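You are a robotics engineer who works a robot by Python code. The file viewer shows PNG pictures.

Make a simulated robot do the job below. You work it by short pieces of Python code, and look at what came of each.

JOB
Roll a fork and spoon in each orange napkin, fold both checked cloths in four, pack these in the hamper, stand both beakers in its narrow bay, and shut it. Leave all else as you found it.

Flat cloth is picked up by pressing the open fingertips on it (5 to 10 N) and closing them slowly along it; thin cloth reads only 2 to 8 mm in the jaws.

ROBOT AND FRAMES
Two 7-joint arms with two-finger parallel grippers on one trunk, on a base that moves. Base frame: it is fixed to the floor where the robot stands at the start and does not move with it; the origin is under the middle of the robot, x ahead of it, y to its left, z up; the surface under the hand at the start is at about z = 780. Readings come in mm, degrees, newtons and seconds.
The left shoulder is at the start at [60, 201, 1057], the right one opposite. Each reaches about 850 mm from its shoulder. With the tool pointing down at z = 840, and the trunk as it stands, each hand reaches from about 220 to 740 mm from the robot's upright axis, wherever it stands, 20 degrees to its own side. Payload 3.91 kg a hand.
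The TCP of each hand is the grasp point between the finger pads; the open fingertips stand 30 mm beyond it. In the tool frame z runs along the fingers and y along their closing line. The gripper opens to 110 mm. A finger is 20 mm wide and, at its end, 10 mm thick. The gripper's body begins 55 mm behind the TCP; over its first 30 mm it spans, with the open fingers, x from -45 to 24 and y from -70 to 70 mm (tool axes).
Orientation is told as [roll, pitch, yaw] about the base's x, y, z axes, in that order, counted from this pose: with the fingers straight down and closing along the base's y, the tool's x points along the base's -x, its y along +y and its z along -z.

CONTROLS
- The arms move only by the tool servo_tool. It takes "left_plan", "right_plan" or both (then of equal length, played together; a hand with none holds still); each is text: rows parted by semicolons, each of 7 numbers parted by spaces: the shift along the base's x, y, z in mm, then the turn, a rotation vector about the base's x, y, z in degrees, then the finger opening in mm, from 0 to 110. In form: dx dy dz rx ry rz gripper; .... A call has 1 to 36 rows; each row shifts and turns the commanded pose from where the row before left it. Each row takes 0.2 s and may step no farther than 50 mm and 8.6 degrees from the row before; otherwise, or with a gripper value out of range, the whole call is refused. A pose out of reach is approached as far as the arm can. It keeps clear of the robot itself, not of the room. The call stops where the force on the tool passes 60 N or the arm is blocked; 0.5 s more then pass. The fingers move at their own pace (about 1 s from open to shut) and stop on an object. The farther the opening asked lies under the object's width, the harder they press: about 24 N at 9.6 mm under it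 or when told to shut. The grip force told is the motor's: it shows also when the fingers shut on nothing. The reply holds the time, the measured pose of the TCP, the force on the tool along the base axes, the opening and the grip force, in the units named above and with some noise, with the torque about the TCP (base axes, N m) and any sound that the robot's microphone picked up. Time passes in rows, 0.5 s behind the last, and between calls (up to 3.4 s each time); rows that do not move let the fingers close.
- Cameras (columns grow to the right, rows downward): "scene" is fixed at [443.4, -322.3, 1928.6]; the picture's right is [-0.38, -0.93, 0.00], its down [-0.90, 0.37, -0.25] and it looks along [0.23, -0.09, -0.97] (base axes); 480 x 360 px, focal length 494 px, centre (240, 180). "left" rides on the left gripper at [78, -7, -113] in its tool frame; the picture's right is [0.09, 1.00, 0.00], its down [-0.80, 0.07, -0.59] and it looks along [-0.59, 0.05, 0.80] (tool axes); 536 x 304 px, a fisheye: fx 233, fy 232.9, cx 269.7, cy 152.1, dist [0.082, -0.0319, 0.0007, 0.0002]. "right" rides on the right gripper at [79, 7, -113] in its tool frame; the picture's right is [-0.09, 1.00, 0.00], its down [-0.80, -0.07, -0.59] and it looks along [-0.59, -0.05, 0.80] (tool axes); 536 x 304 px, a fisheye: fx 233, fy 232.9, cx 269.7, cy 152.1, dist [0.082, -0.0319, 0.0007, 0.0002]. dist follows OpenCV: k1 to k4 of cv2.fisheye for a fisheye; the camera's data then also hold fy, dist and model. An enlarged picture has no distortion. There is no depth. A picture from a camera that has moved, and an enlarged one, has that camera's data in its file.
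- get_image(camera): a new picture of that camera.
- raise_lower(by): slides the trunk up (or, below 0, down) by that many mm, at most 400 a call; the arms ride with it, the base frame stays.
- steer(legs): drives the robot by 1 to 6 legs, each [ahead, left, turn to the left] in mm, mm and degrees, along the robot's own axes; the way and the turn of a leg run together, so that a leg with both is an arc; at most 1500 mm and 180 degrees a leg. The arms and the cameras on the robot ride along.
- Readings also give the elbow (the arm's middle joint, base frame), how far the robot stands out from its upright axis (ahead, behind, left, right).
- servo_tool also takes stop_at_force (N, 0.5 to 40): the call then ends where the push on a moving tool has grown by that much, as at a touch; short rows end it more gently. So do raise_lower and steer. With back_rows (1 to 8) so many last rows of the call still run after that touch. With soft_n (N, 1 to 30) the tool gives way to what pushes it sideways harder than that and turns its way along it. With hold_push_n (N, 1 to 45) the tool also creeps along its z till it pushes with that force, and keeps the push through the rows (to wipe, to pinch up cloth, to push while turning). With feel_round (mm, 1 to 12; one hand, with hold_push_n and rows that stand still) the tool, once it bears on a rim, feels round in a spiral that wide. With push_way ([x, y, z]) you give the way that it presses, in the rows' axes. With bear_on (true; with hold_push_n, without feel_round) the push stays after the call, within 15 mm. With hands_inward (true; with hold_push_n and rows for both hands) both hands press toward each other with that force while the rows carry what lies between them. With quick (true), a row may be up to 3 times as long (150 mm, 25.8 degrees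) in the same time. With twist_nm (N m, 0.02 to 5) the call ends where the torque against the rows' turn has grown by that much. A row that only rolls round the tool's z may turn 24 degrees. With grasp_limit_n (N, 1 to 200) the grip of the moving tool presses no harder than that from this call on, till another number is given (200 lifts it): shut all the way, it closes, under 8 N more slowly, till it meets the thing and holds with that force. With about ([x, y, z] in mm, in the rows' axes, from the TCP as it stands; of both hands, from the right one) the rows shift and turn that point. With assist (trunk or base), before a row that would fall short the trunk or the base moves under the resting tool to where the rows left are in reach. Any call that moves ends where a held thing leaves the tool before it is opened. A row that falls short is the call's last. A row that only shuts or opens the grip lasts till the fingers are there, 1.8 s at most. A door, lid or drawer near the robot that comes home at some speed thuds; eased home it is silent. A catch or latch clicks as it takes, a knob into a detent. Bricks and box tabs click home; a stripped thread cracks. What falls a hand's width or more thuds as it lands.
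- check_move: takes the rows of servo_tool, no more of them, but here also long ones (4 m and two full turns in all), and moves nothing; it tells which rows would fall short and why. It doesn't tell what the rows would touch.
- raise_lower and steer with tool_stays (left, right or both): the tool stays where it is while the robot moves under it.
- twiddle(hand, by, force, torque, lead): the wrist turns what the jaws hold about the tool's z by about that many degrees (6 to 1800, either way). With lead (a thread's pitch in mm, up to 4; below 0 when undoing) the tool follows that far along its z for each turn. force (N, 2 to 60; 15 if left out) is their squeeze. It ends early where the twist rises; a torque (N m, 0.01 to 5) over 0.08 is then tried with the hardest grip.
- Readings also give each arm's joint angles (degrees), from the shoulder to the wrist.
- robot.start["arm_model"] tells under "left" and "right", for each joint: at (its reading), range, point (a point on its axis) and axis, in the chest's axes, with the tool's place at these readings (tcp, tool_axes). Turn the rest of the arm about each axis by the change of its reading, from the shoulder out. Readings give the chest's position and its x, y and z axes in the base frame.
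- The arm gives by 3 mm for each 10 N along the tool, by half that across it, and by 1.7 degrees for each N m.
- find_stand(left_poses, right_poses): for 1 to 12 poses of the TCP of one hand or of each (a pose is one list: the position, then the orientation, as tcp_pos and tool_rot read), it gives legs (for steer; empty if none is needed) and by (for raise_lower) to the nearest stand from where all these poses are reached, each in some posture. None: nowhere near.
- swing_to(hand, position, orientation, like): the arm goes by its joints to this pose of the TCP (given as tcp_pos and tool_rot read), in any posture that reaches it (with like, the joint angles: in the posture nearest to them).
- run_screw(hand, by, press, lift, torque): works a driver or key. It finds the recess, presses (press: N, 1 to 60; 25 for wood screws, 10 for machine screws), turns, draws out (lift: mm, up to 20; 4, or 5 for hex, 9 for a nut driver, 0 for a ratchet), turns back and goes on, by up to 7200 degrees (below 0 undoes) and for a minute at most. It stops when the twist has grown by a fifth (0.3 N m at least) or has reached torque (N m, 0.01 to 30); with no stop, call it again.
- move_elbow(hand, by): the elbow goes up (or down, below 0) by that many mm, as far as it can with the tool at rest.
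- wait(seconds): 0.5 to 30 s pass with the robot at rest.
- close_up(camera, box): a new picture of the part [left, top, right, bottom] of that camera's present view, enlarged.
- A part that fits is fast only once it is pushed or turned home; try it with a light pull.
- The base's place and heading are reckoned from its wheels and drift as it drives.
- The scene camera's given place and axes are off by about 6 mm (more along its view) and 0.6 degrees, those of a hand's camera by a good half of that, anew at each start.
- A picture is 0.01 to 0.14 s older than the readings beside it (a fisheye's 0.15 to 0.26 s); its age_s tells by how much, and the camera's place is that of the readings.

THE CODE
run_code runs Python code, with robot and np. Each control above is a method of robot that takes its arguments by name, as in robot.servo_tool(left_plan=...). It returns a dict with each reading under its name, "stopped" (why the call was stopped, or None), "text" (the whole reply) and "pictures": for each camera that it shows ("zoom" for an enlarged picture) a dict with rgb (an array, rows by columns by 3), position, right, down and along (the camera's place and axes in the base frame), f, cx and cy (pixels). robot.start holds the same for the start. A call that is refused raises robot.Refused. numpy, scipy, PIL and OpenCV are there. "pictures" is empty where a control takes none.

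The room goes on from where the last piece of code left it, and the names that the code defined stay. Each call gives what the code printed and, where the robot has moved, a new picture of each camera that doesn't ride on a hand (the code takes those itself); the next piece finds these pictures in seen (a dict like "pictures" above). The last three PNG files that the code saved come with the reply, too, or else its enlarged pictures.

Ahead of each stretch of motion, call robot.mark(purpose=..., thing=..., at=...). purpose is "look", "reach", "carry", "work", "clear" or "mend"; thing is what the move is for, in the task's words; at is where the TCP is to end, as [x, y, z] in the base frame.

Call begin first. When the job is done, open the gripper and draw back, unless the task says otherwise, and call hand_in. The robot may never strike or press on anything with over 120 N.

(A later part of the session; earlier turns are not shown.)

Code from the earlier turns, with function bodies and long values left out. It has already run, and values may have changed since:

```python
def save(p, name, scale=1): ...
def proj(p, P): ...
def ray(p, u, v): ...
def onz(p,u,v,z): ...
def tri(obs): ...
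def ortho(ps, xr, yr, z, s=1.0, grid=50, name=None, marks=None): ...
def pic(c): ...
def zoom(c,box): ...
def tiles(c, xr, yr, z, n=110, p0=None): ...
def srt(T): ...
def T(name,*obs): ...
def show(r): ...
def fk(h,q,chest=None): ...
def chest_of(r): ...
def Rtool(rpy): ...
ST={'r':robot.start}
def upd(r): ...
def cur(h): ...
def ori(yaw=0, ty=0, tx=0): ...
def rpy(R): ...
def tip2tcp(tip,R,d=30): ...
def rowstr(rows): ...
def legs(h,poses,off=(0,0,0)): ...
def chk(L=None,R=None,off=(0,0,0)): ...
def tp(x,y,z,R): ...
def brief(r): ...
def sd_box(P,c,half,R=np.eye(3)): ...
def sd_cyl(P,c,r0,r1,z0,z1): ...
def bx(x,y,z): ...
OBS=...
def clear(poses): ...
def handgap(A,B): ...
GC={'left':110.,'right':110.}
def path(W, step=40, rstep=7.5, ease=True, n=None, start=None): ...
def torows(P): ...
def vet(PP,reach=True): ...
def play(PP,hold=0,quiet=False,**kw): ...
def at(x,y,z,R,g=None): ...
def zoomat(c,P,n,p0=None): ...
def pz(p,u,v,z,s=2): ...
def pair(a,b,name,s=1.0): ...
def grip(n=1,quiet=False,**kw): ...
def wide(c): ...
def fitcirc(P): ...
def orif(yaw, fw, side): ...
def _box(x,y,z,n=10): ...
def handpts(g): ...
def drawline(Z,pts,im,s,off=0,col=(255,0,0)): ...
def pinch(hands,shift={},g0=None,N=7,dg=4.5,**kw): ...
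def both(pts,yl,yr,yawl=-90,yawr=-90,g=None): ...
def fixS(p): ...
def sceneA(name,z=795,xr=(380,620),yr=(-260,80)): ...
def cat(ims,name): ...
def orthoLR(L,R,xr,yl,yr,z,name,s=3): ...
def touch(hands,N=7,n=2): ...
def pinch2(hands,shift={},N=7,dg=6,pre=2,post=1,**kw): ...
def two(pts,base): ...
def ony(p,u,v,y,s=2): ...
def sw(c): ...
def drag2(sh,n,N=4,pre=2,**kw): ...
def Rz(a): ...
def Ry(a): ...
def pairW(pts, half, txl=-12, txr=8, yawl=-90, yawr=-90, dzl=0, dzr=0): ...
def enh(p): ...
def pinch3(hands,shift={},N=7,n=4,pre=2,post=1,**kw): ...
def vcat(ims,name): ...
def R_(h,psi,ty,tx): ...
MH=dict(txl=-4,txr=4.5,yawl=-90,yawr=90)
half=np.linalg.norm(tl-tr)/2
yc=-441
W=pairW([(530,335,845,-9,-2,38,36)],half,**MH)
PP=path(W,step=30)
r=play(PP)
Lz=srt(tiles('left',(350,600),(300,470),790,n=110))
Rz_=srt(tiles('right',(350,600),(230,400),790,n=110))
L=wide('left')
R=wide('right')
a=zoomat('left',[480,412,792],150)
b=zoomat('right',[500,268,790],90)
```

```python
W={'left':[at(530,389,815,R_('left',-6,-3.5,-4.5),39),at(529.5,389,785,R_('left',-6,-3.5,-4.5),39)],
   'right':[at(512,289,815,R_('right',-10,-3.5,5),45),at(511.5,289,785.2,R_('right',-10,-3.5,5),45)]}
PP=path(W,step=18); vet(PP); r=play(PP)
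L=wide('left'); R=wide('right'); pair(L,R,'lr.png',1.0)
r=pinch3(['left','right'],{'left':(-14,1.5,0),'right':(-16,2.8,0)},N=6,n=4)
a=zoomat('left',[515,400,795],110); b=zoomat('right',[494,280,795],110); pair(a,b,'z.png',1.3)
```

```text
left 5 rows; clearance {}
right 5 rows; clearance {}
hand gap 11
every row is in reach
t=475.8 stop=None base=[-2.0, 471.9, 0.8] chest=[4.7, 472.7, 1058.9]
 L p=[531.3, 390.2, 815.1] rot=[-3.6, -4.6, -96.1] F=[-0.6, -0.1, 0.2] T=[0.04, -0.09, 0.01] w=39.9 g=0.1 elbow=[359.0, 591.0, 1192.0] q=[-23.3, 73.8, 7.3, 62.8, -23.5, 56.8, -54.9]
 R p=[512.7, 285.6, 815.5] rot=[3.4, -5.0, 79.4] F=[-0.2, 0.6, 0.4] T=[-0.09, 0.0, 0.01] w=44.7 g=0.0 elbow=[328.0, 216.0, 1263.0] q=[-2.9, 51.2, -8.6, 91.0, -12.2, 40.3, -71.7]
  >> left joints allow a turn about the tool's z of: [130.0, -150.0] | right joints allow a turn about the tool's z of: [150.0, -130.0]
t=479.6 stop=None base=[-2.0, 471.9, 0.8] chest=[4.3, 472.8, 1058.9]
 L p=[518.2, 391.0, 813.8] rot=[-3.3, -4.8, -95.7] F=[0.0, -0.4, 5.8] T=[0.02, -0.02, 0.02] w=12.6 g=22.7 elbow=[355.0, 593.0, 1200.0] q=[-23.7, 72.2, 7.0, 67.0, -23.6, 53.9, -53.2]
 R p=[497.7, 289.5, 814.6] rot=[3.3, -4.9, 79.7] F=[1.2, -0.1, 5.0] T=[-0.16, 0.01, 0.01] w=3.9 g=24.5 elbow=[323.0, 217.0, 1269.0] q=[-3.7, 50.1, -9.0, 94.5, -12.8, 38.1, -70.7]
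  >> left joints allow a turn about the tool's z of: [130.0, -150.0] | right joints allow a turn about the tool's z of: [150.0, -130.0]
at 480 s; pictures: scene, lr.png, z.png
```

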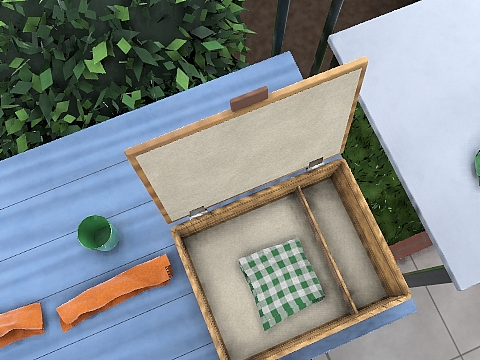

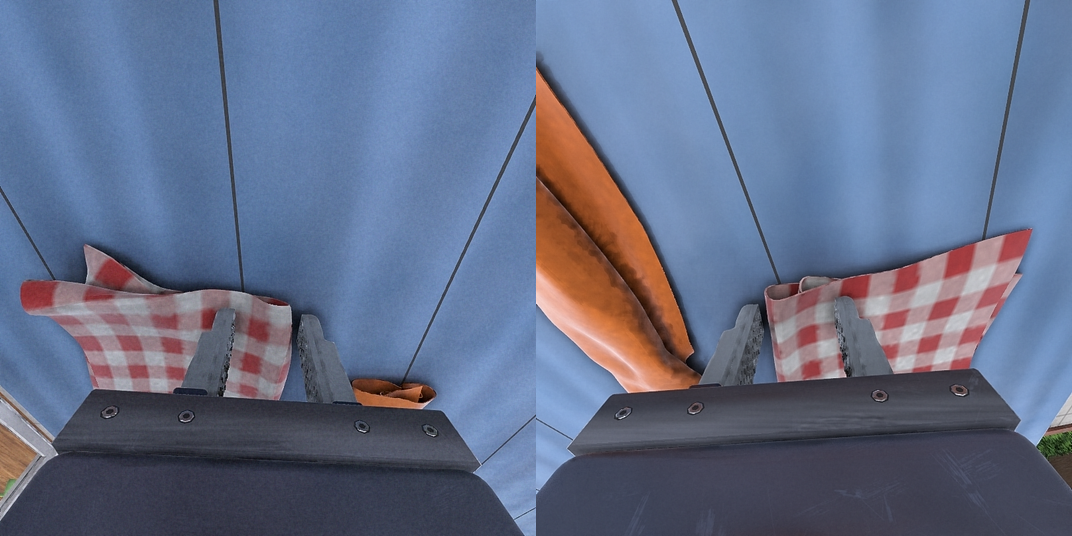

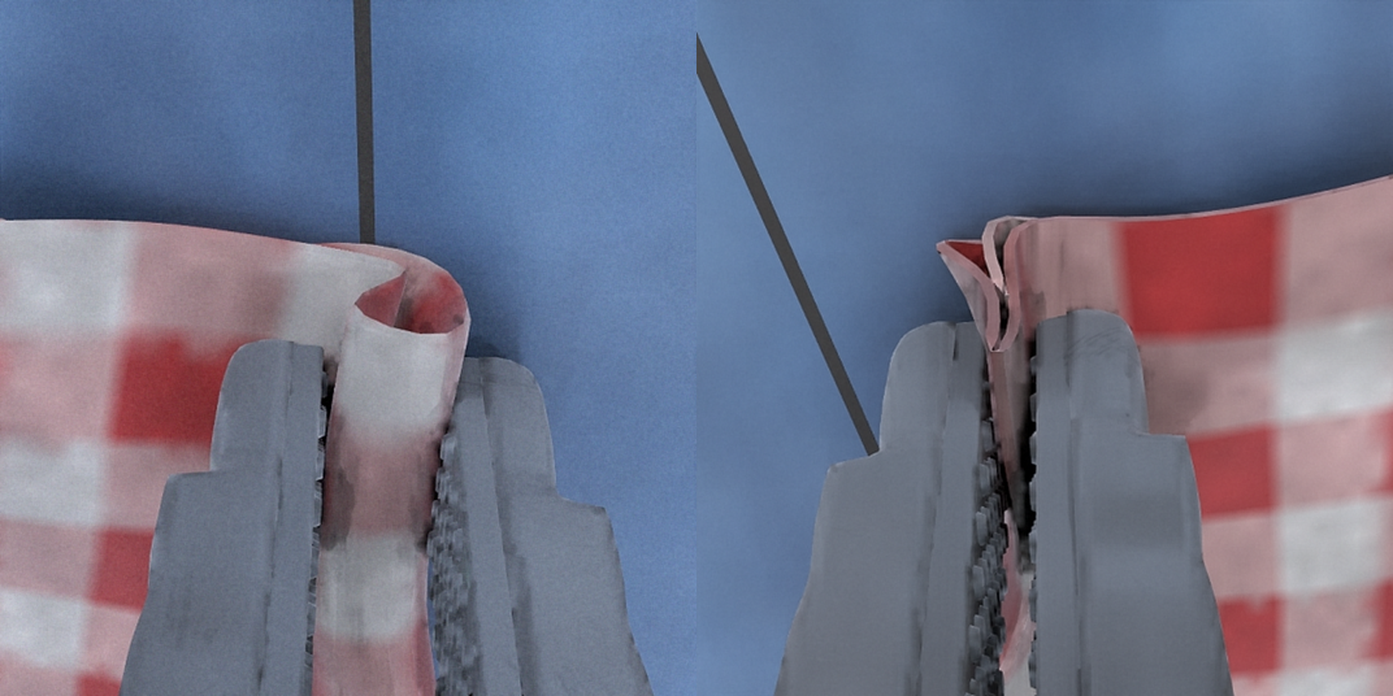

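```python
pl_,Rl_,_=cur('left'); pr_,Rr_,_=cur('right'); tl=pl_+Rl_[:,2]*30; tr=pr_+Rr_[:,2]*30; print(tl,tr,np.linalg.norm(tl-tr))
half=np.linalg.norm(tl-tr)/2
MH=dict(txl=-4.5,txr=5,yawl=-90,yawr=90)
robot.mark(purpose='carry',thing='folded red checked cloth to the hamper',at=[397,-388,1088])
W=pairW([(497,341,835,-8,-2),(460,335,925,-4,-2),(415,310,1020,0,-4),(390,284,1058,0.5,-5)],half,**MH)
PP=path(W,step=32); vet(PP); r=play(PP)
L=wide('left'); R=wide('right'); pair(L,R,'lr.png',1.3)
```

```text
[516.2 388.7 784. ] [496.5 292.3 784.8] 98.36344212432454
left 11 rows; clearance {}
right 11 rows; clearance {}
hand gap 11
every row is in reach
t=482.3 stop=None base=[-2.0, 471.9, 0.9] chest=[3.8, 472.5, 1058.9]
 L p=[391.2, 336.0, 1084.3] rot=[-5.4, -4.3, -89.3] F=[-0.6, 0.1, -0.2] T=[-0.02, -0.08, 0.01] w=12.0 g=21.2 elbow=[241.0, 612.0, 1337.0] q=[-41.1, 45.1, 12.5, 71.5, -14.5, 80.3, -33.5]
 R p=[392.4, 231.7, 1085.4] rot=[5.1, -5.2, 89.7] F=[0.0, 0.9, -0.2] T=[-0.11, -0.01, -0.03] w=3.9 g=24.3 elbow=[112.0, 165.0, 1376.0] q=[-7.9, 8.1, -5.1, 100.0, -14.0, 78.2, -81.9]
  >> left joints allow a turn about the tool's z of: [160.0, -150.0] | right joints allow a turn about the tool's z of: [150.0, -90.0]
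at 482 s; pictures: scene, lr.png
```

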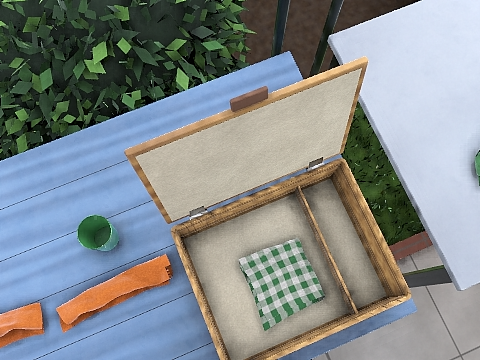

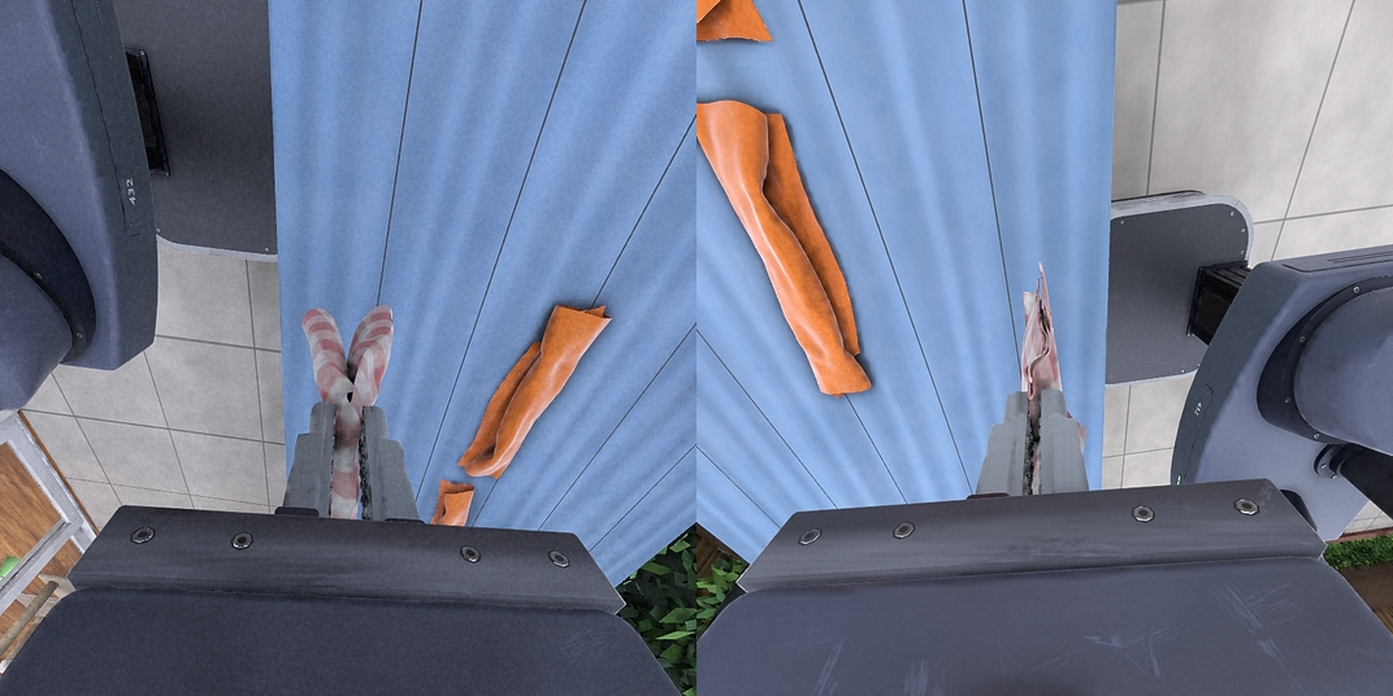

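```python
r=upd(robot.steer(legs=[[3,-720,-0.7]])); brief(r)
Lz=srt(tiles('left',(310,690),(-420,-230),908,n=110))
Rz_=srt(tiles('right',(310,690),(-690,-450),908,n=110))
orthoLR(Lz,Rz_,(310,690),(-440,-230),(-690,-470),908,'b.png',s=2.2)
L=wide('left'); R=wide('right'); pair(L,R,'lr.png',1.0)
```

```text
t=487.8 stop=None base=[10.9, -230.8, 0.8] chest=[11.7, -232.3, 1058.9]
 L p=[399.4, -368.0, 1084.5] rot=[-5.4, -4.3, -89.1] F=[-0.4, -0.1, 0.0] T=[0.0, -0.06, 0.02] w=12.0 g=20.7 elbow=[248.0, -92.0, 1337.0] q=[-41.1, 45.1, 12.5, 71.5, -14.5, 80.3, -33.5]
 R p=[400.4, -472.4, 1085.4] rot=[5.1, -5.3, 89.8] F=[0.0, 0.7, 0.0] T=[-0.09, -0.01, -0.03] w=3.9 g=24.2 elbow=[121.0, -540.0, 1376.0] q=[-7.9, 7.9, -5.1, 100.1, -14.1, 78.1, -81.9]
at 488 s; pictures: scene, b.png, lr.png
```

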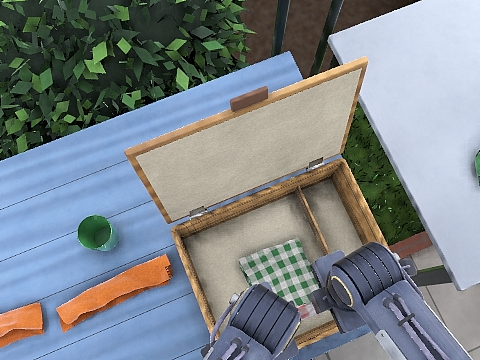

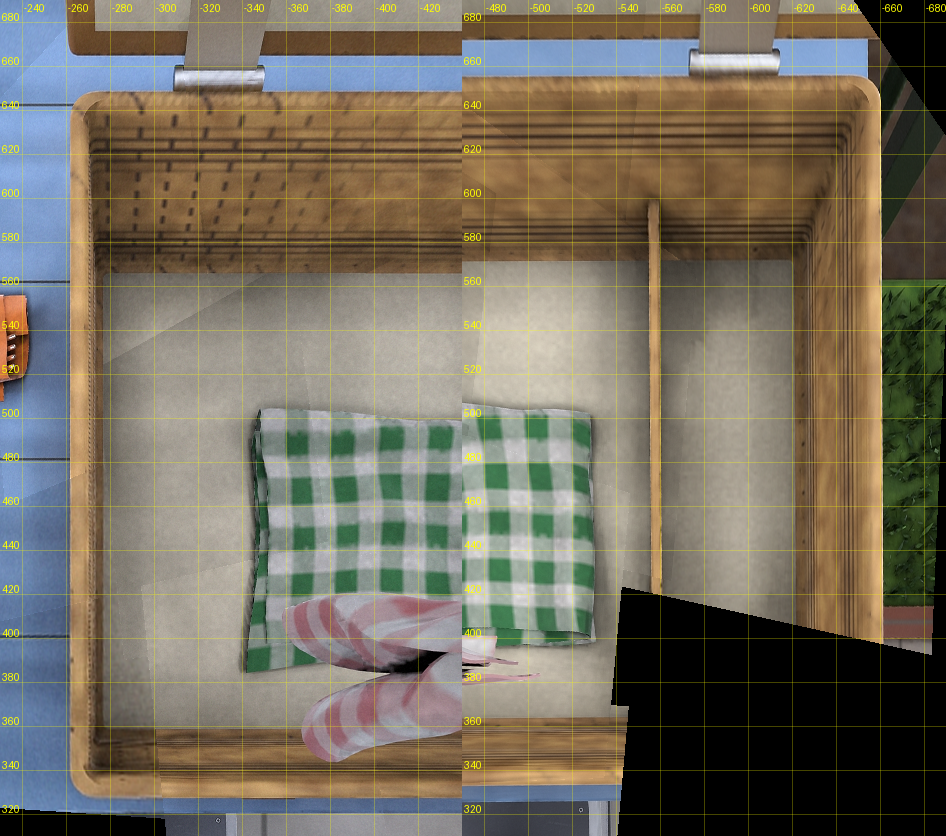

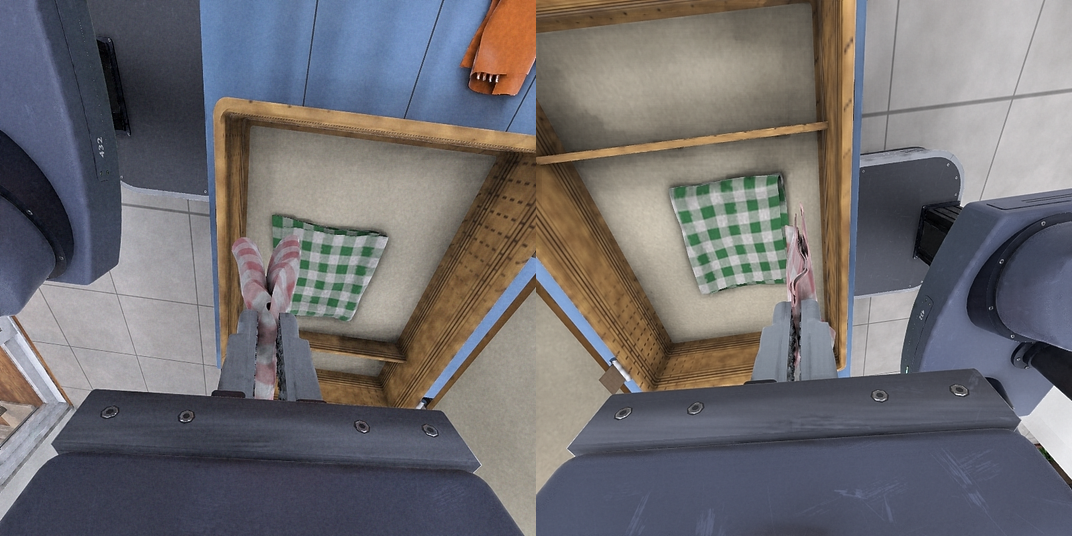

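```python
OFF=np.array([-10.5,-2,0.])
def clear(poses):
    out={}
    for i,(p,R,g) in enumerate(poses):
        f,b=handpts(g); F=p-OFF+f@R.T; B=p-OFF+b@R.T
        for k,o in OBS.items():
            d=o(B).min() if k=='table' else min(o(B).min(),o(F).min())
            if d<out.get(k,(1e9,))[0]: out[k]=(round(float(d)),i)
    return {k:v for k,v in out.items() if v[0]<45}
yc=-442
W=pairW([(401,-432,1020,0,-5),(400,yc,965,0,-7),(400,yc,936,0,-10),(416,yc,922,0,-18),(446,yc,903,0,-21),(481,yc,868,0,-21),(510,yc,834,0,-20),(525,yc,819,0,-18)],half,**MH)
PP=path(W,step=20); vet(PP)
```

```text
left 16 rows; clearance {'wallL': (20, 16), 'wallF': (14, 16), 'lid': (17, 16)}
right 16 rows; clearance {'wallF': (14, 16), 'lid': (17, 16)}
hand gap 11
every row is in reach
at 488 s; pictures: scene
```

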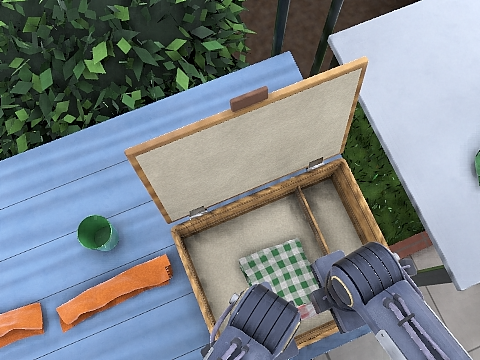

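```python
robot.mark(purpose='carry',thing='folded red checked cloth into the hamper',at=[534,-390,847])
r=play(PP)
Lz=srt(tiles('left',(350,560),(-470,-320),800,n=130))
Rz_=srt(tiles('right',(350,560),(-550,-400),800,n=130))
orthoLR(Lz,Rz_,(340,565),(-470,-320),(-555,-405),802,'b.png',s=3.5)
L=wide('left'); R=wide('right'); pair(L,R,'lr.png',1.2)
```

```text
t=491.6 stop=None base=[10.9, -230.9, 0.8] chest=[12.9, -232.4, 1058.8]
 L p=[534.5, -390.5, 847.5] rot=[-17.9, -4.3, -88.7] F=[-0.3, 0.1, 0.5] T=[0.01, -0.07, 0.01] w=12.0 g=20.6 elbow=[364.0, -178.0, 1122.0] q=[-29.3, 88.8, 10.8, 28.7, -14.1, 86.3, -51.5]
 R p=[533.6, -493.4, 846.8] rot=[17.8, -4.8, 88.4] F=[0.1, 0.1, 0.1] T=[-0.03, -0.02, -0.01] w=3.9 g=24.2 elbow=[347.0, -520.0, 1236.0] q=[5.4, 54.3, -7.1, 72.0, -11.8, 69.5, -90.0]
  >> left joints allow a turn about the tool's z of: [120.0, -150.0] | right joints allow a turn about the tool's z of: [150.0, -100.0]
at 492 s; pictures: scene, b.png, lr.png
```

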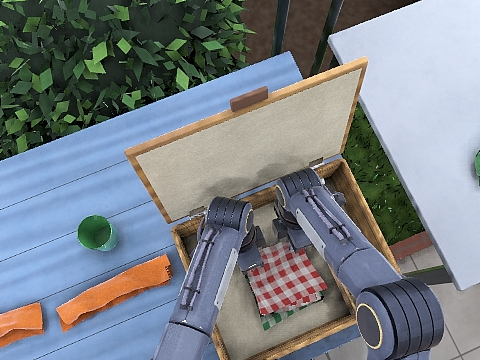

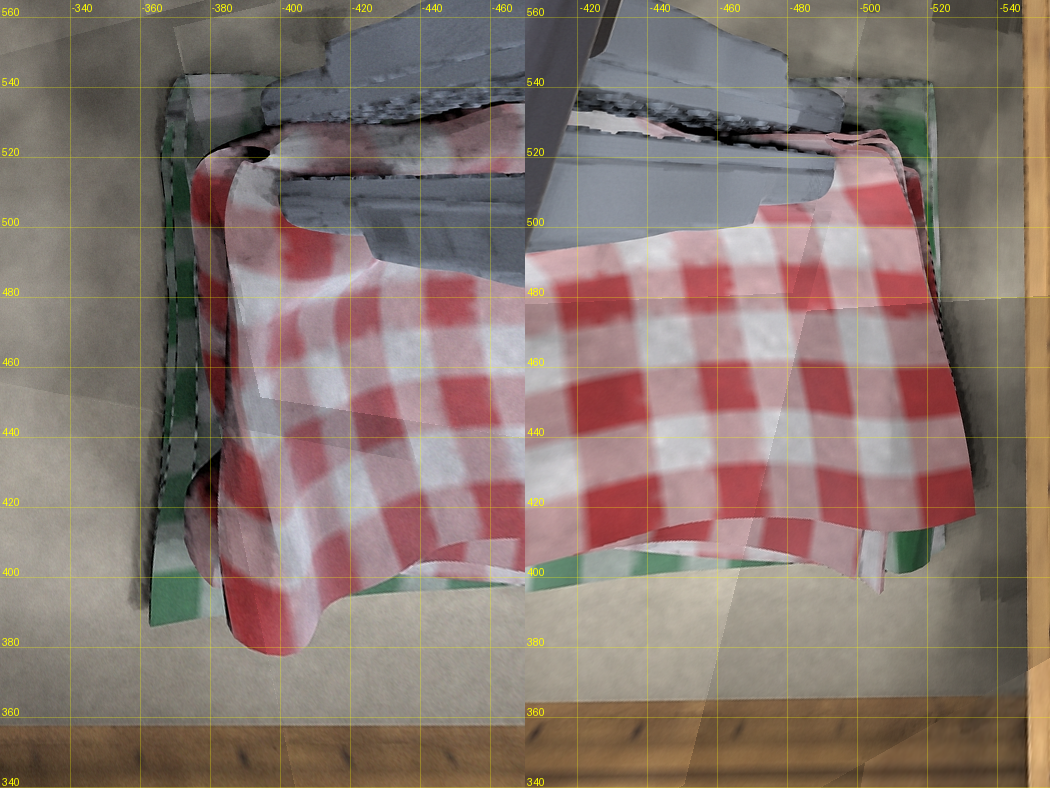

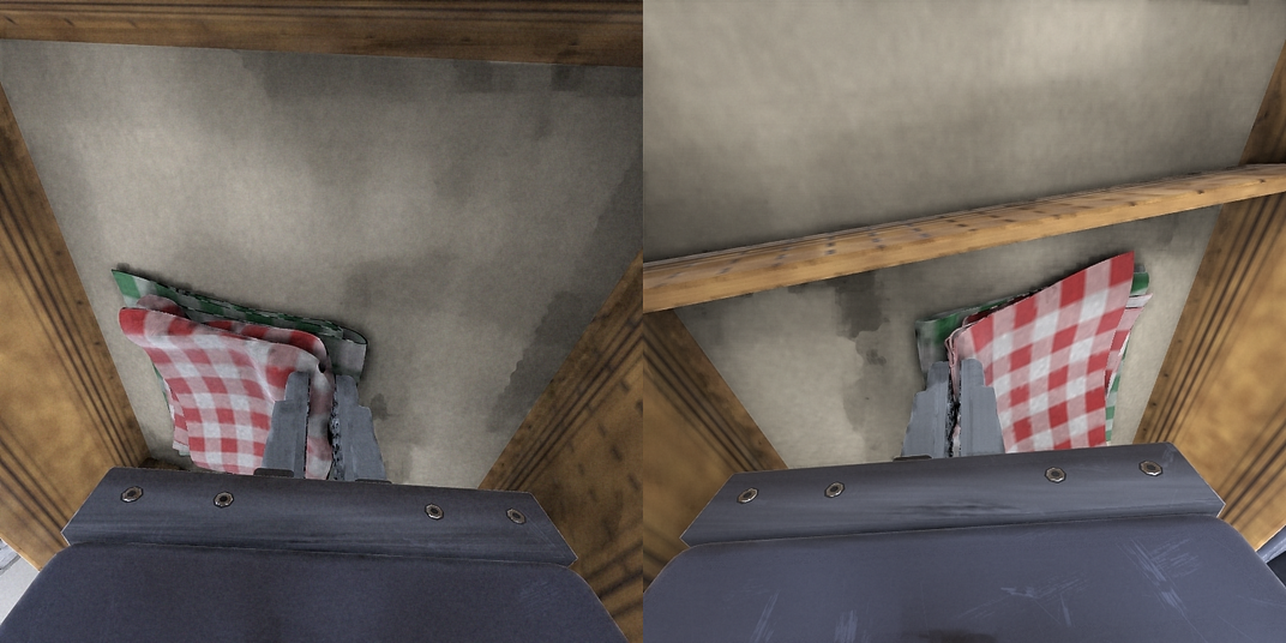

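```python
robot.mark(purpose='clear',thing='red checked cloth in the hamper',at=[560,-330,975])
r=grip(1,quiet=True,left=24,right=18)
W=pairW([(531,yc,817,0,-14,24,20),(549,yc,815,0,-4,24,20),(564,yc,815,0,4,24,22),(566,yc,845,0,6,28,26),(560,yc+6,910,0,5,40,40),(565,yc+50,945,0,3,50,50)],half+2,**MH)
PP=path(W,step=22); vet(PP); r=play(PP)
Lz=srt(tiles('left',(350,600),(-470,-320),800,n=110))
Rz_=srt(tiles('right',(350,600),(-550,-400),800,n=110))
orthoLR(Lz,Rz_,(340,600),(-470,-320),(-555,-405),803,'b.png',s=3)
L=wide('left'); R=wide('right'); pair(L,R,'lr.png',1.2)
```

```text
left 11 rows; clearance {'wallL': (20, 0), 'wallF': (15, 0), 'lid': (18, 0)}
right 11 rows; clearance {'wallF': (15, 0), 'lid': (19, 0)}
hand gap 11
every row is in reach
t=495.1 stop=None base=[10.9, -230.9, 0.8] chest=[12.6, -232.1, 1059.6]
 L p=[562.8, -339.0, 974.6] rot=[2.9, -4.7, -90.5] F=[-1.0, -0.1, 0.0] T=[0.02, -0.15, 0.02] w=48.9 g=0.0 elbow=[325.0, -120.0, 1259.0] q=[-31.5, 62.7, 5.6, 55.0, -20.6, 70.0, -48.9]
 R p=[563.8, -445.9, 975.9] rot=[-2.8, -5.0, 90.2] F=[-0.1, 0.4, -0.1] T=[-0.07, -0.02, 0.0] w=48.9 g=0.1 elbow=[275.1, -506.0, 1320.0] q=[-4.7, 36.6, -6.2, 81.0, -13.2, 60.0, -83.6]
  >> left joints allow a turn about the tool's z of: [130.0, -160.0] | right joints allow a turn about the tool's z of: [150.0, -100.0]
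at 495 s; pictures: scene, b.png, lr.png
```

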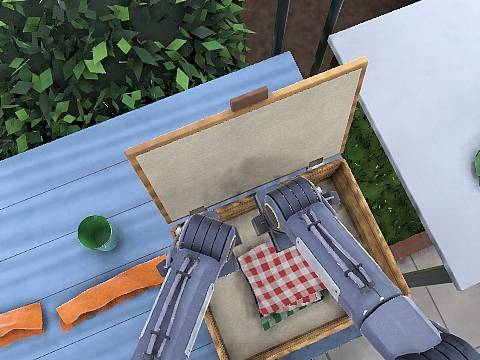

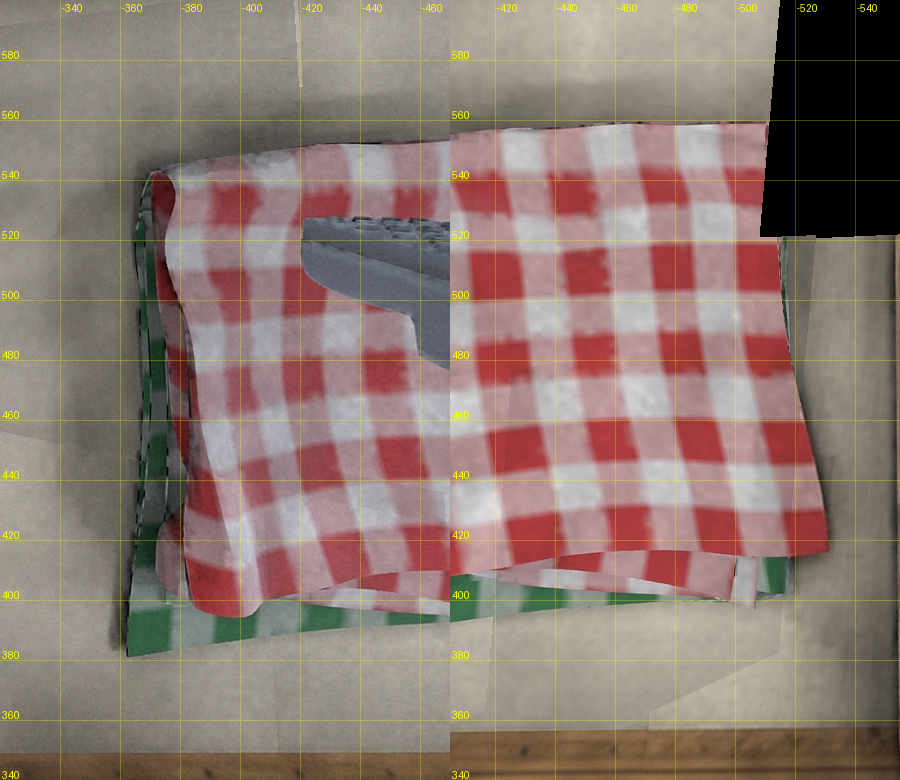

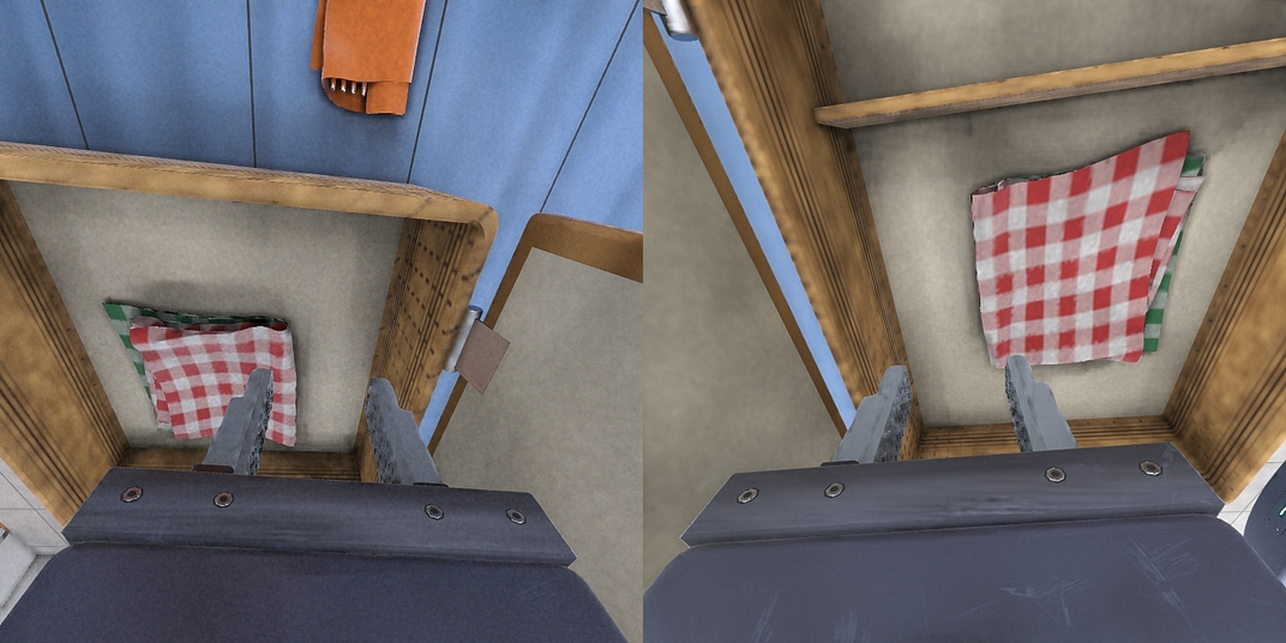

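```python
robot.mark(purpose='reach',thing='left napkin roll',at=[612,263,860])
r=upd(robot.steer(legs=[[12,330,-0.8]])); brief(r)
MB=dict(txl=0,txr=7,yawl=-90,yawr=90)
W=pairW([(590,120,915,-2,0,62,60),(608,203,830,-4,0,64,60)],60,**MB)
PP=path(W,step=36); vet(PP); r=play(PP)
Lz=srt(tiles('left',(530,680),(190,360),790,n=110))
Rz_=srt(tiles('right',(530,680),(60,230),790,n=110))
orthoLR(Lz,Rz_,(530,680),(190,360),(60,230),788,'b.png',s=3.5)
L=wide('left'); R=wide('right'); pair(L,R,'lr.png',1.2)
```

```text
t=497.6 stop=None base=[18.9, 96.8, -0.3] chest=[22.4, 99.6, 1059.6]
 L p=[570.5, -18.1, 974.4] rot=[3.0, -4.6, -91.6] F=[-0.6, 0.3, -0.1] T=[-0.04, -0.09, 0.01] w=48.9 g=0.0 elbow=[337.0, 205.0, 1259.0] q=[-31.5, 62.8, 5.6, 54.9, -20.6, 70.0, -48.9]
 R p=[569.2, -125.6, 975.2] rot=[-2.7, -4.9, 89.1] F=[-0.2, 0.5, 0.2] T=[-0.09, -0.02, 0.0] w=48.9 g=0.0 elbow=[279.0, -180.0, 1320.0] q=[-4.7, 36.7, -6.3, 81.1, -13.3, 60.0, -83.5]
left 11 rows; clearance {}
right 11 rows; clearance {}
hand gap 15
every row is in reach
t=500.9 stop=None base=[18.9, 96.8, -0.3] chest=[22.8, 100.9, 1059.6]
 L p=[612.4, 262.7, 860.3] rot=[0.1, -0.3, -94.0] F=[-0.7, 0.2, 0.0] T=[-0.02, -0.11, 0.01] w=63.9 g=0.1 elbow=[363.0, 350.0, 1239.0] q=[-2.9, 56.7, 1.8, 71.0, -25.8, 56.3, -74.5]
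 R p=[603.3, 139.2, 859.9] rot=[0.2, -6.7, 86.1] F=[0.2, 0.5, 0.4] T=[-0.08, 0.02, 0.01] w=58.8 g=0.1 elbow=[368.0, -29.0, 1218.0] q=[-23.2, 68.6, -3.0, 59.8, -11.6, 56.9, -57.7]
  >> left joints allow a turn about the tool's z of: [110.0, -290.0] | right joints allow a turn about the tool's z of: [260.0, -130.0]
at 501 s; pictures: scene, b.png, lr.png
```

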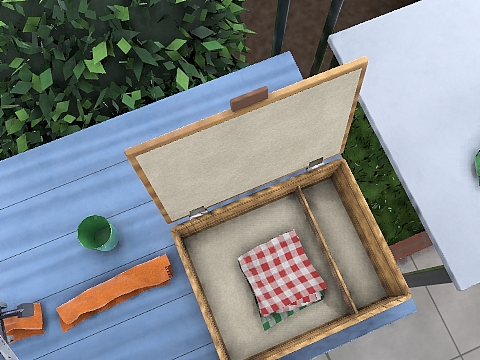

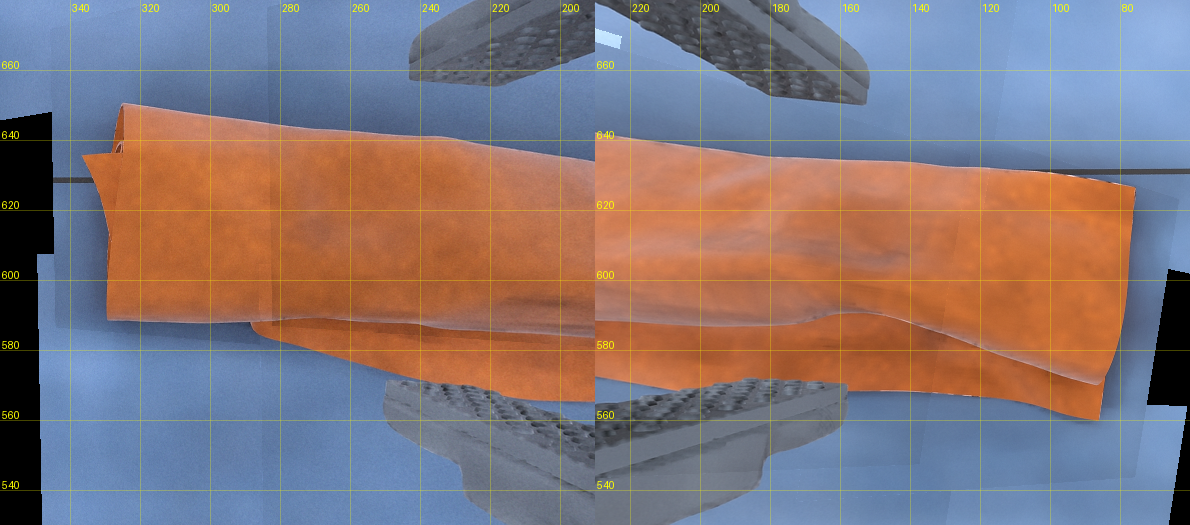

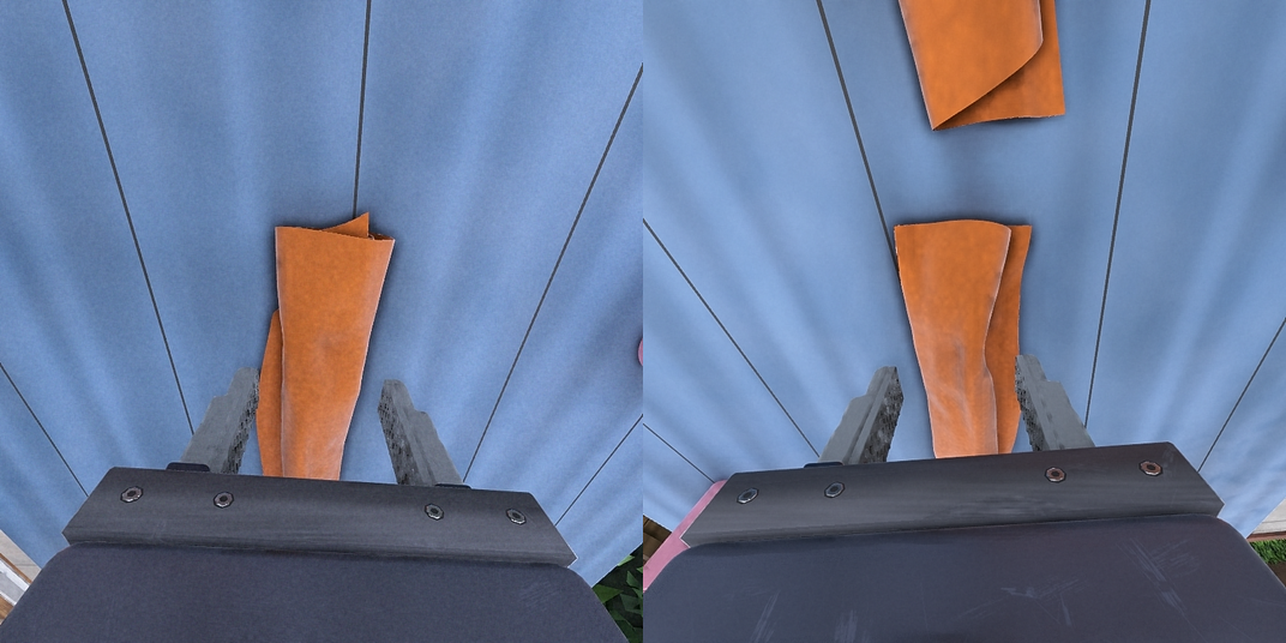

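```python
W={'left':[at(613.5,261,810,R_('left',-3,0,0),62),at(613.5,261,782.8,R_('left',-3,0,0),62)],
   'right':[at(608,145,810,R_('right',-3,0,7),56),at(608,145,784,R_('right',-3,0,7),56)]}
PP=path(W,step=16); vet(PP); r=play(PP)
r=grip(1,left=0,right=0,grasp_limit_n=14)
L=wide('left'); R=wide('right'); pair(L,R,'lr.png',1.2)
```

```text
left 5 rows; clearance {}
right 5 rows; clearance {}
hand gap 21
every row is in reach
t=502.3 stop=None base=[18.9, 96.8, -0.3] chest=[22.9, 101.0, 1059.6]
 L p=[613.0, 261.3, 812.7] rot=[-0.1, 0.1, -93.1] F=[-0.7, -0.1, 0.0] T=[0.03, -0.1, 0.01] w=63.9 g=0.1 elbow=[380.0, 344.0, 1212.0] q=[-2.0, 62.1, 0.7, 70.0, -26.7, 52.0, -73.1]
 R p=[607.4, 141.0, 813.9] rot=[-0.4, -7.0, 86.6] F=[-0.2, 0.5, 0.4] T=[-0.09, -0.02, 0.01] w=55.8 g=0.1 elbow=[380.0, -23.0, 1190.0] q=[-21.7, 73.7, -3.0, 58.4, -12.2, 52.4, -58.5]
  >> left joints allow a turn about the tool's z of: [110.0, -290.0] | right joints allow a turn about the tool's z of: [160.0, -130.0]
t=504.8 stop=None base=[18.9, 96.8, -0.3] chest=[22.7, 101.0, 1059.6]
 L p=[612.9, 261.4, 812.8] rot=[0.0, 0.0, -93.3] F=[-3.2, -0.3, -0.1] T=[0.04, -0.13, -0.07] w=16.8 g=14.7 elbow=[379.0, 345.0, 1212.0] q=[-1.9, 62.0, 0.8, 70.1, -26.8, 51.8, -73.3]
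 R p=[608.6, 140.8, 814.5] rot=[-0.4, -7.1, 86.3] F=[2.4, 0.8, 1.0] T=[-0.12, -0.06, -0.25] w=10.8 g=12.6 elbow=[381.0, -23.0, 1190.0] q=[-21.6, 73.7, -2.9, 58.1, -12.1, 52.5, -58.4]
  >> left joints allow a turn about the tool's z of: [110.0, -290.0] | right joints allow a turn about the tool's z of: [160.0, -130.0]
at 505 s; pictures: scene, lr.png
```

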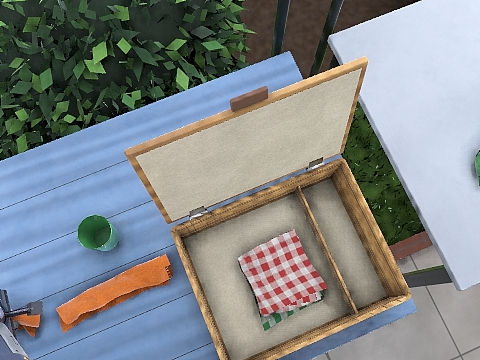

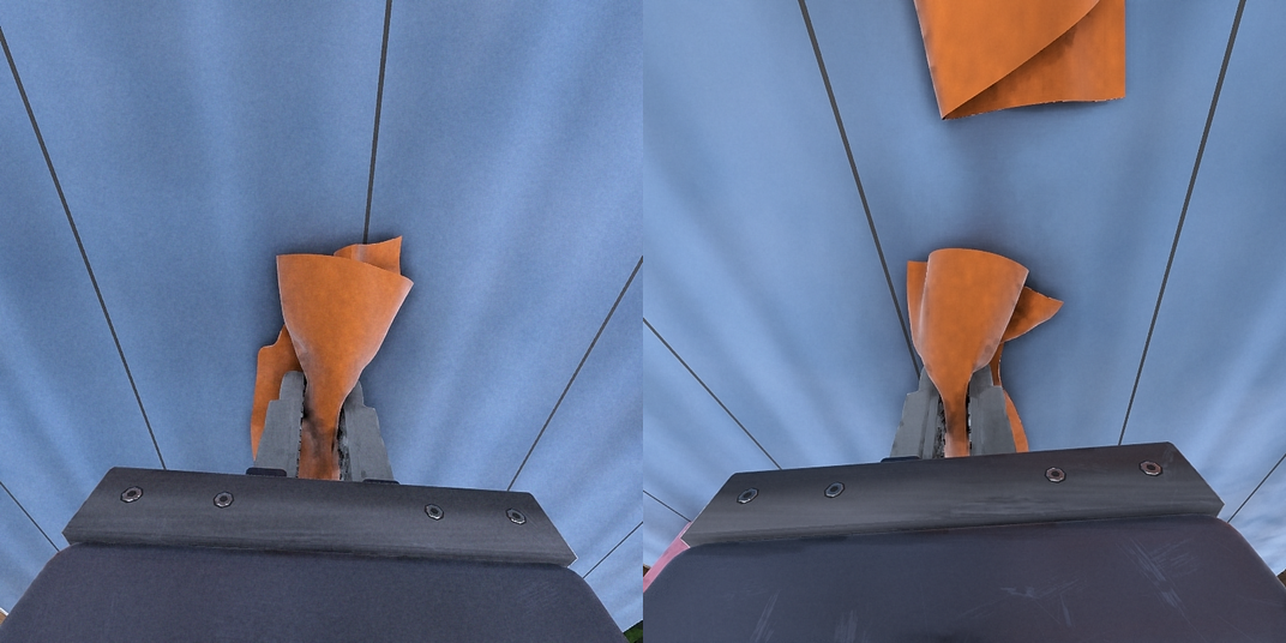

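```python
import inspect, datetime
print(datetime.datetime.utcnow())
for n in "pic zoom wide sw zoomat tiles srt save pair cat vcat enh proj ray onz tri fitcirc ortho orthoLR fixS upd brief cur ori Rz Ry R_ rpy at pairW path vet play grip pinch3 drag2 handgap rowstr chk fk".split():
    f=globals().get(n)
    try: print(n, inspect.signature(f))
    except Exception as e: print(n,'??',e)
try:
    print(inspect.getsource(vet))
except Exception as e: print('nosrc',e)
print(OBS, OFF, GC, MB)
print(cur('left'),cur('right'))
L=pic('left');R=pic('right');S=pic('scene')
pair(L,R,'lr',1.5)
save(S,'s',2)
```

```text
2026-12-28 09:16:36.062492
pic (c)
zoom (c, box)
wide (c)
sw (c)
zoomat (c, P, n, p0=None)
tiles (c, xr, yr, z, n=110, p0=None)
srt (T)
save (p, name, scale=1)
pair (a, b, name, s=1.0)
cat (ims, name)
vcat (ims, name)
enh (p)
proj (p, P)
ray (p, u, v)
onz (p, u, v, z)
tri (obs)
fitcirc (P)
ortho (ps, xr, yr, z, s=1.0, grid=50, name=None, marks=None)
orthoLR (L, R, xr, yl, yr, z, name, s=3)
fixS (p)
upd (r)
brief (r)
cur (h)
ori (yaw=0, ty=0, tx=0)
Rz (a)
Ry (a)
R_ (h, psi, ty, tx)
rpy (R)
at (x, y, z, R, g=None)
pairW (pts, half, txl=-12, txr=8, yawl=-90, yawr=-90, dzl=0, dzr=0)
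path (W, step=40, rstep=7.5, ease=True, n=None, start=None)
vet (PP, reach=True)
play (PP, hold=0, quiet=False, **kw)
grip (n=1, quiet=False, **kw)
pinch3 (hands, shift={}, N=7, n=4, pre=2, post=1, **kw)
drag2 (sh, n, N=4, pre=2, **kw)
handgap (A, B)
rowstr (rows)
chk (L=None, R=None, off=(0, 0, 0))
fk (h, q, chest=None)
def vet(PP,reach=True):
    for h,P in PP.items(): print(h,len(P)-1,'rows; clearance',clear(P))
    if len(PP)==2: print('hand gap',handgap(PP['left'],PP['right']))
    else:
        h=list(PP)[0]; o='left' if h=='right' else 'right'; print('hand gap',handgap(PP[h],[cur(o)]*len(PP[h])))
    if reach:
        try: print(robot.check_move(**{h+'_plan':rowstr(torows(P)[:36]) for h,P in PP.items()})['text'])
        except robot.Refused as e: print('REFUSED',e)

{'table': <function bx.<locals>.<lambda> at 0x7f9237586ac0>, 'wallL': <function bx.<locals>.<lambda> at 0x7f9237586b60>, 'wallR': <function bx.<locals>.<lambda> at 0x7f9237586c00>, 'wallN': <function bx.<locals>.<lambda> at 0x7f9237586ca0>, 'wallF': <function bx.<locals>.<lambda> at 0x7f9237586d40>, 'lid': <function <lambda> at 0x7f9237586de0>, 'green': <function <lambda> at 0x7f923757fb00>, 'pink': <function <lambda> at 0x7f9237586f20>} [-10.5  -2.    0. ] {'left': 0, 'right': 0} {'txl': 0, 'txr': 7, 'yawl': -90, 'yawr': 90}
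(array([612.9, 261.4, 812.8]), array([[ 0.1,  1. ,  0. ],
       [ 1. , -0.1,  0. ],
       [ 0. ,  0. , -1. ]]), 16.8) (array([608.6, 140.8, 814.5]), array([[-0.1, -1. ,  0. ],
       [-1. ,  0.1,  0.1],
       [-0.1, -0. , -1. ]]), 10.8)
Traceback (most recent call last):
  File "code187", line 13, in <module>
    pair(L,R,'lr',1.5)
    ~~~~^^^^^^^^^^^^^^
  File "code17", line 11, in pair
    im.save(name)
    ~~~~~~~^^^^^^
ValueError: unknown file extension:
at 508 s; pictures: none, as the robot has not moved
```

```python
pair(L,R,'lr.png',1.5)
save(S,'s.png',2)
for k,f in OBS.items():
    if f.__closure__: print(k,[c.cell_contents for c in f.__closure__])
```

```text
table [array([638.,  11., 760.]), array([352., 711.,  20.])]
wallL [array([ 498.5, -265. ,  844. ]), array([163.5,   7. ,  64. ])]
wallR [array([ 498.5, -653. ,  844. ]), array([163.5,   7. ,  64. ])]
wallN [array([ 342., -459.,  844.]), array([  7., 201.,  64.])]
wallF [array([ 655., -459.,  844.]), array([  7., 201.,  64.])]
at 508 s; pictures: lr.png, s.png
```

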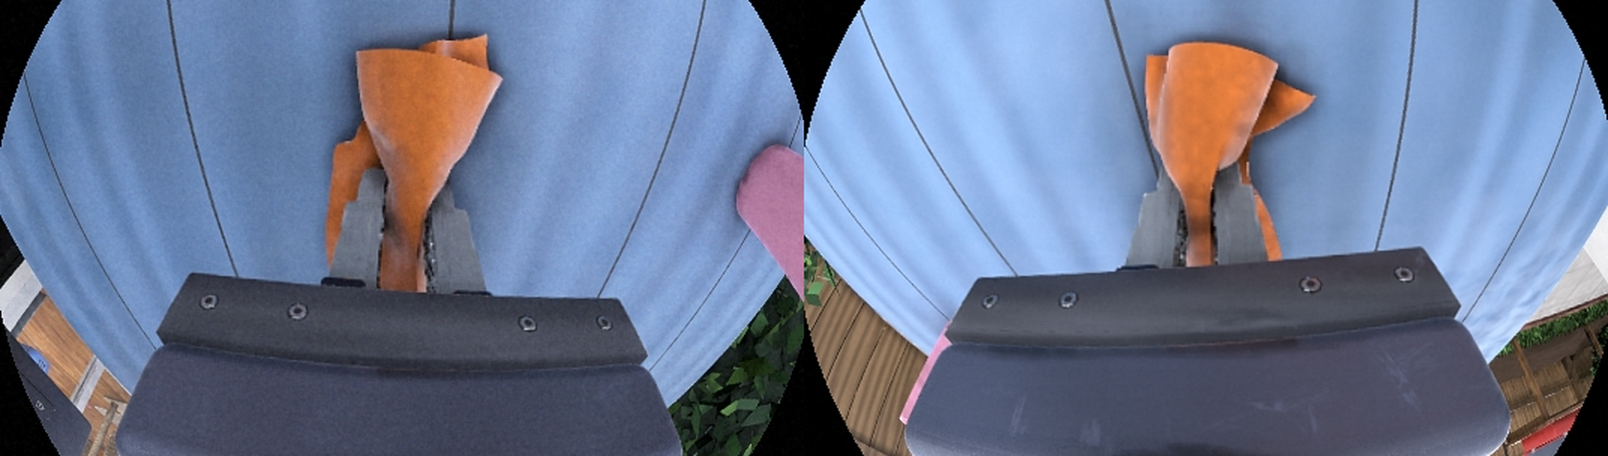

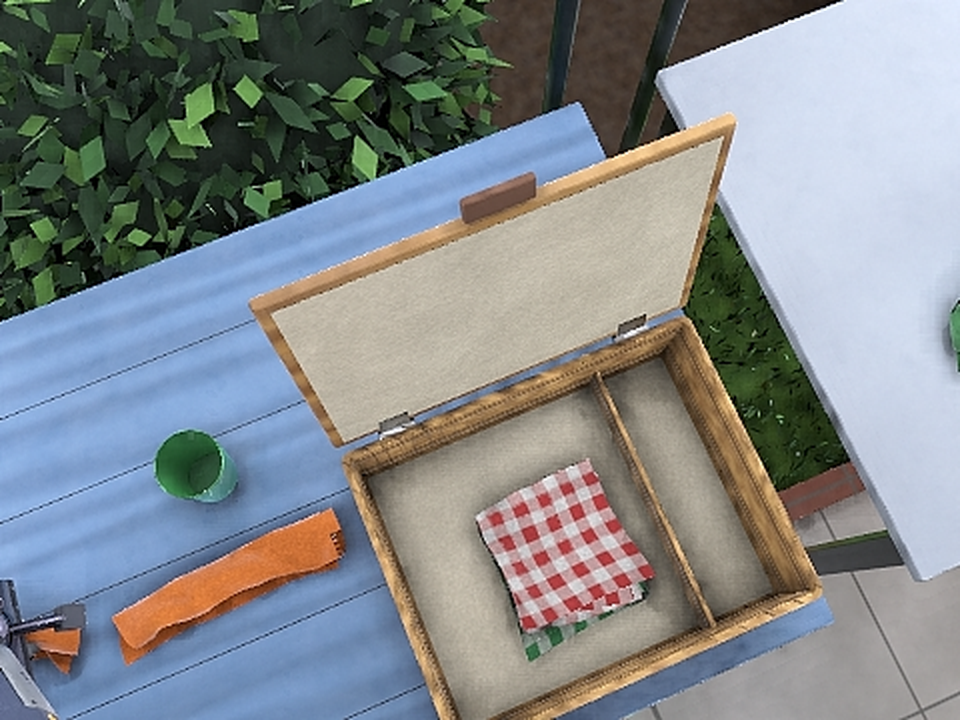

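```python
def tip(h):
    p,R,w=cur(h); return p+30*R[:,2]
tl,tr=tip('left'),tip('right'); c=(tl+tr)/2; print(tl,tr,c,np.linalg.norm(tl-tr)/2, np.degrees(np.arctan2(-(tl-tr)[0],(tl-tr)[1])))
halfB=np.linalg.norm((tl-tr)[:2])/2
print(ST['r']['text'])
W=pairW([(c[0]-3,c[1],c[2]+45,-3,0),(570,c[1],920,-1.5,-5),(515,c[1],995,0,-8)],halfB,**MB)
PP=path(W,step=28,rstep=5)
vet(PP)
```

```text
[612.9 261.4 782.8] [609.  144.5 784.7] [611.  202.9 783.8] 58.49632689335154 -1.886930682199035
time_s: 504.8
left_tcp_pos: [612.9, 261.4, 812.8]
left_tool_rot: [0.0, 0.0, -93.3]
left_ft_force: [-3.2, -0.3, -0.1]
left_mean force: [-1.04, -0.06, 0.21]
left_torque: [0.04, -0.13, -0.07]
left_width: 16.8
left_grip_force: 14.7
left_joint angles: [-1.9, 62.0, 0.8, 70.1, -26.8, 51.8, -73.3]
left_elbow: [379.0, 345.0, 1212.0]
right_tcp_pos: [608.6, 140.8, 814.5]
right_tool_rot: [-0.4, -7.1, 86.3]
right_ft_force: [2.4, 0.8, 1.0]
right_mean force: [0.32, 0.65, 0.51]
right_torque: [-0.12, -0.06, -0.25]
right_width: 10.8
right_grip_force: 12.6
right_joint angles: [-21.6, 73.7, -2.9, 58.1, -12.1, 52.5, -58.4]
right_elbow: [381.0, -23.0, 1190.0]
left joints allow a turn about the tool's z of: [110.0, -290.0]
right joints allow a turn about the tool's z of: [160.0, -130.0]
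trunk travel left (down, up): [-504.0, 86.0]
robot x, y, heading: [18.9, 96.8, -0.3]
stands out: [650.0, 290.0, 310.0, 290.0]
chest position: [22.7, 101.0, 1059.6]
chest axes: [[1.0, -0.0056, -0.0028], [0.0056, 1.0, -0.0006], [0.0028, 0.0005, 1.0]]
left 10 rows; clearance {}
right 10 rows; clearance {}
hand gap 22
every row is in reach
at 512 s; pictures: scene
```

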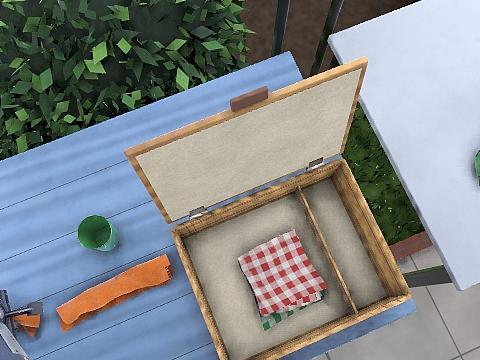

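```python
W=pairW([(c[0]-2,c[1],c[2]+45,-2.5,0),(570,c[1],920,-1.5,-5),(515,c[1],995,0,-8)],58.4,**MB)
PP=path(W,step=28,rstep=5)
robot.mark(purpose='carry',thing='napkin roll (left one) with fork and spoon',at=[515,203,1025])
r=play(PP,hold=1)
L=pic('left');R=pic('right')
pair(L,R,'lr.png',1.5)
```

```text
t=514.4 stop=None base=[18.9, 96.8, -0.3] chest=[22.3, 100.9, 1060.4]
 L p=[518.7, 261.5, 1024.2] rot=[-8.3, 0.3, -90.0] F=[-4.4, 1.1, -0.6] T=[0.02, -0.07, -0.19] w=16.8 g=14.3 elbow=[271.0, 368.0, 1332.0] q=[-8.9, 34.7, 3.9, 80.7, -20.5, 78.4, -69.2]
 R p=[519.4, 140.8, 1023.7] rot=[7.8, -7.1, 89.1] F=[4.0, -0.2, -0.5] T=[-0.17, -0.13, -0.31] w=11.1 g=13.5 elbow=[301.0, -61.0, 1312.0] q=[-29.4, 48.9, 0.2, 67.9, -7.6, 76.4, -56.4]
  >> left joints allow a turn about the tool's z of: [120.0, -300.0] | right joints allow a turn about the tool's z of: [160.0, -130.0]
at 514 s; pictures: scene, lr.png
```

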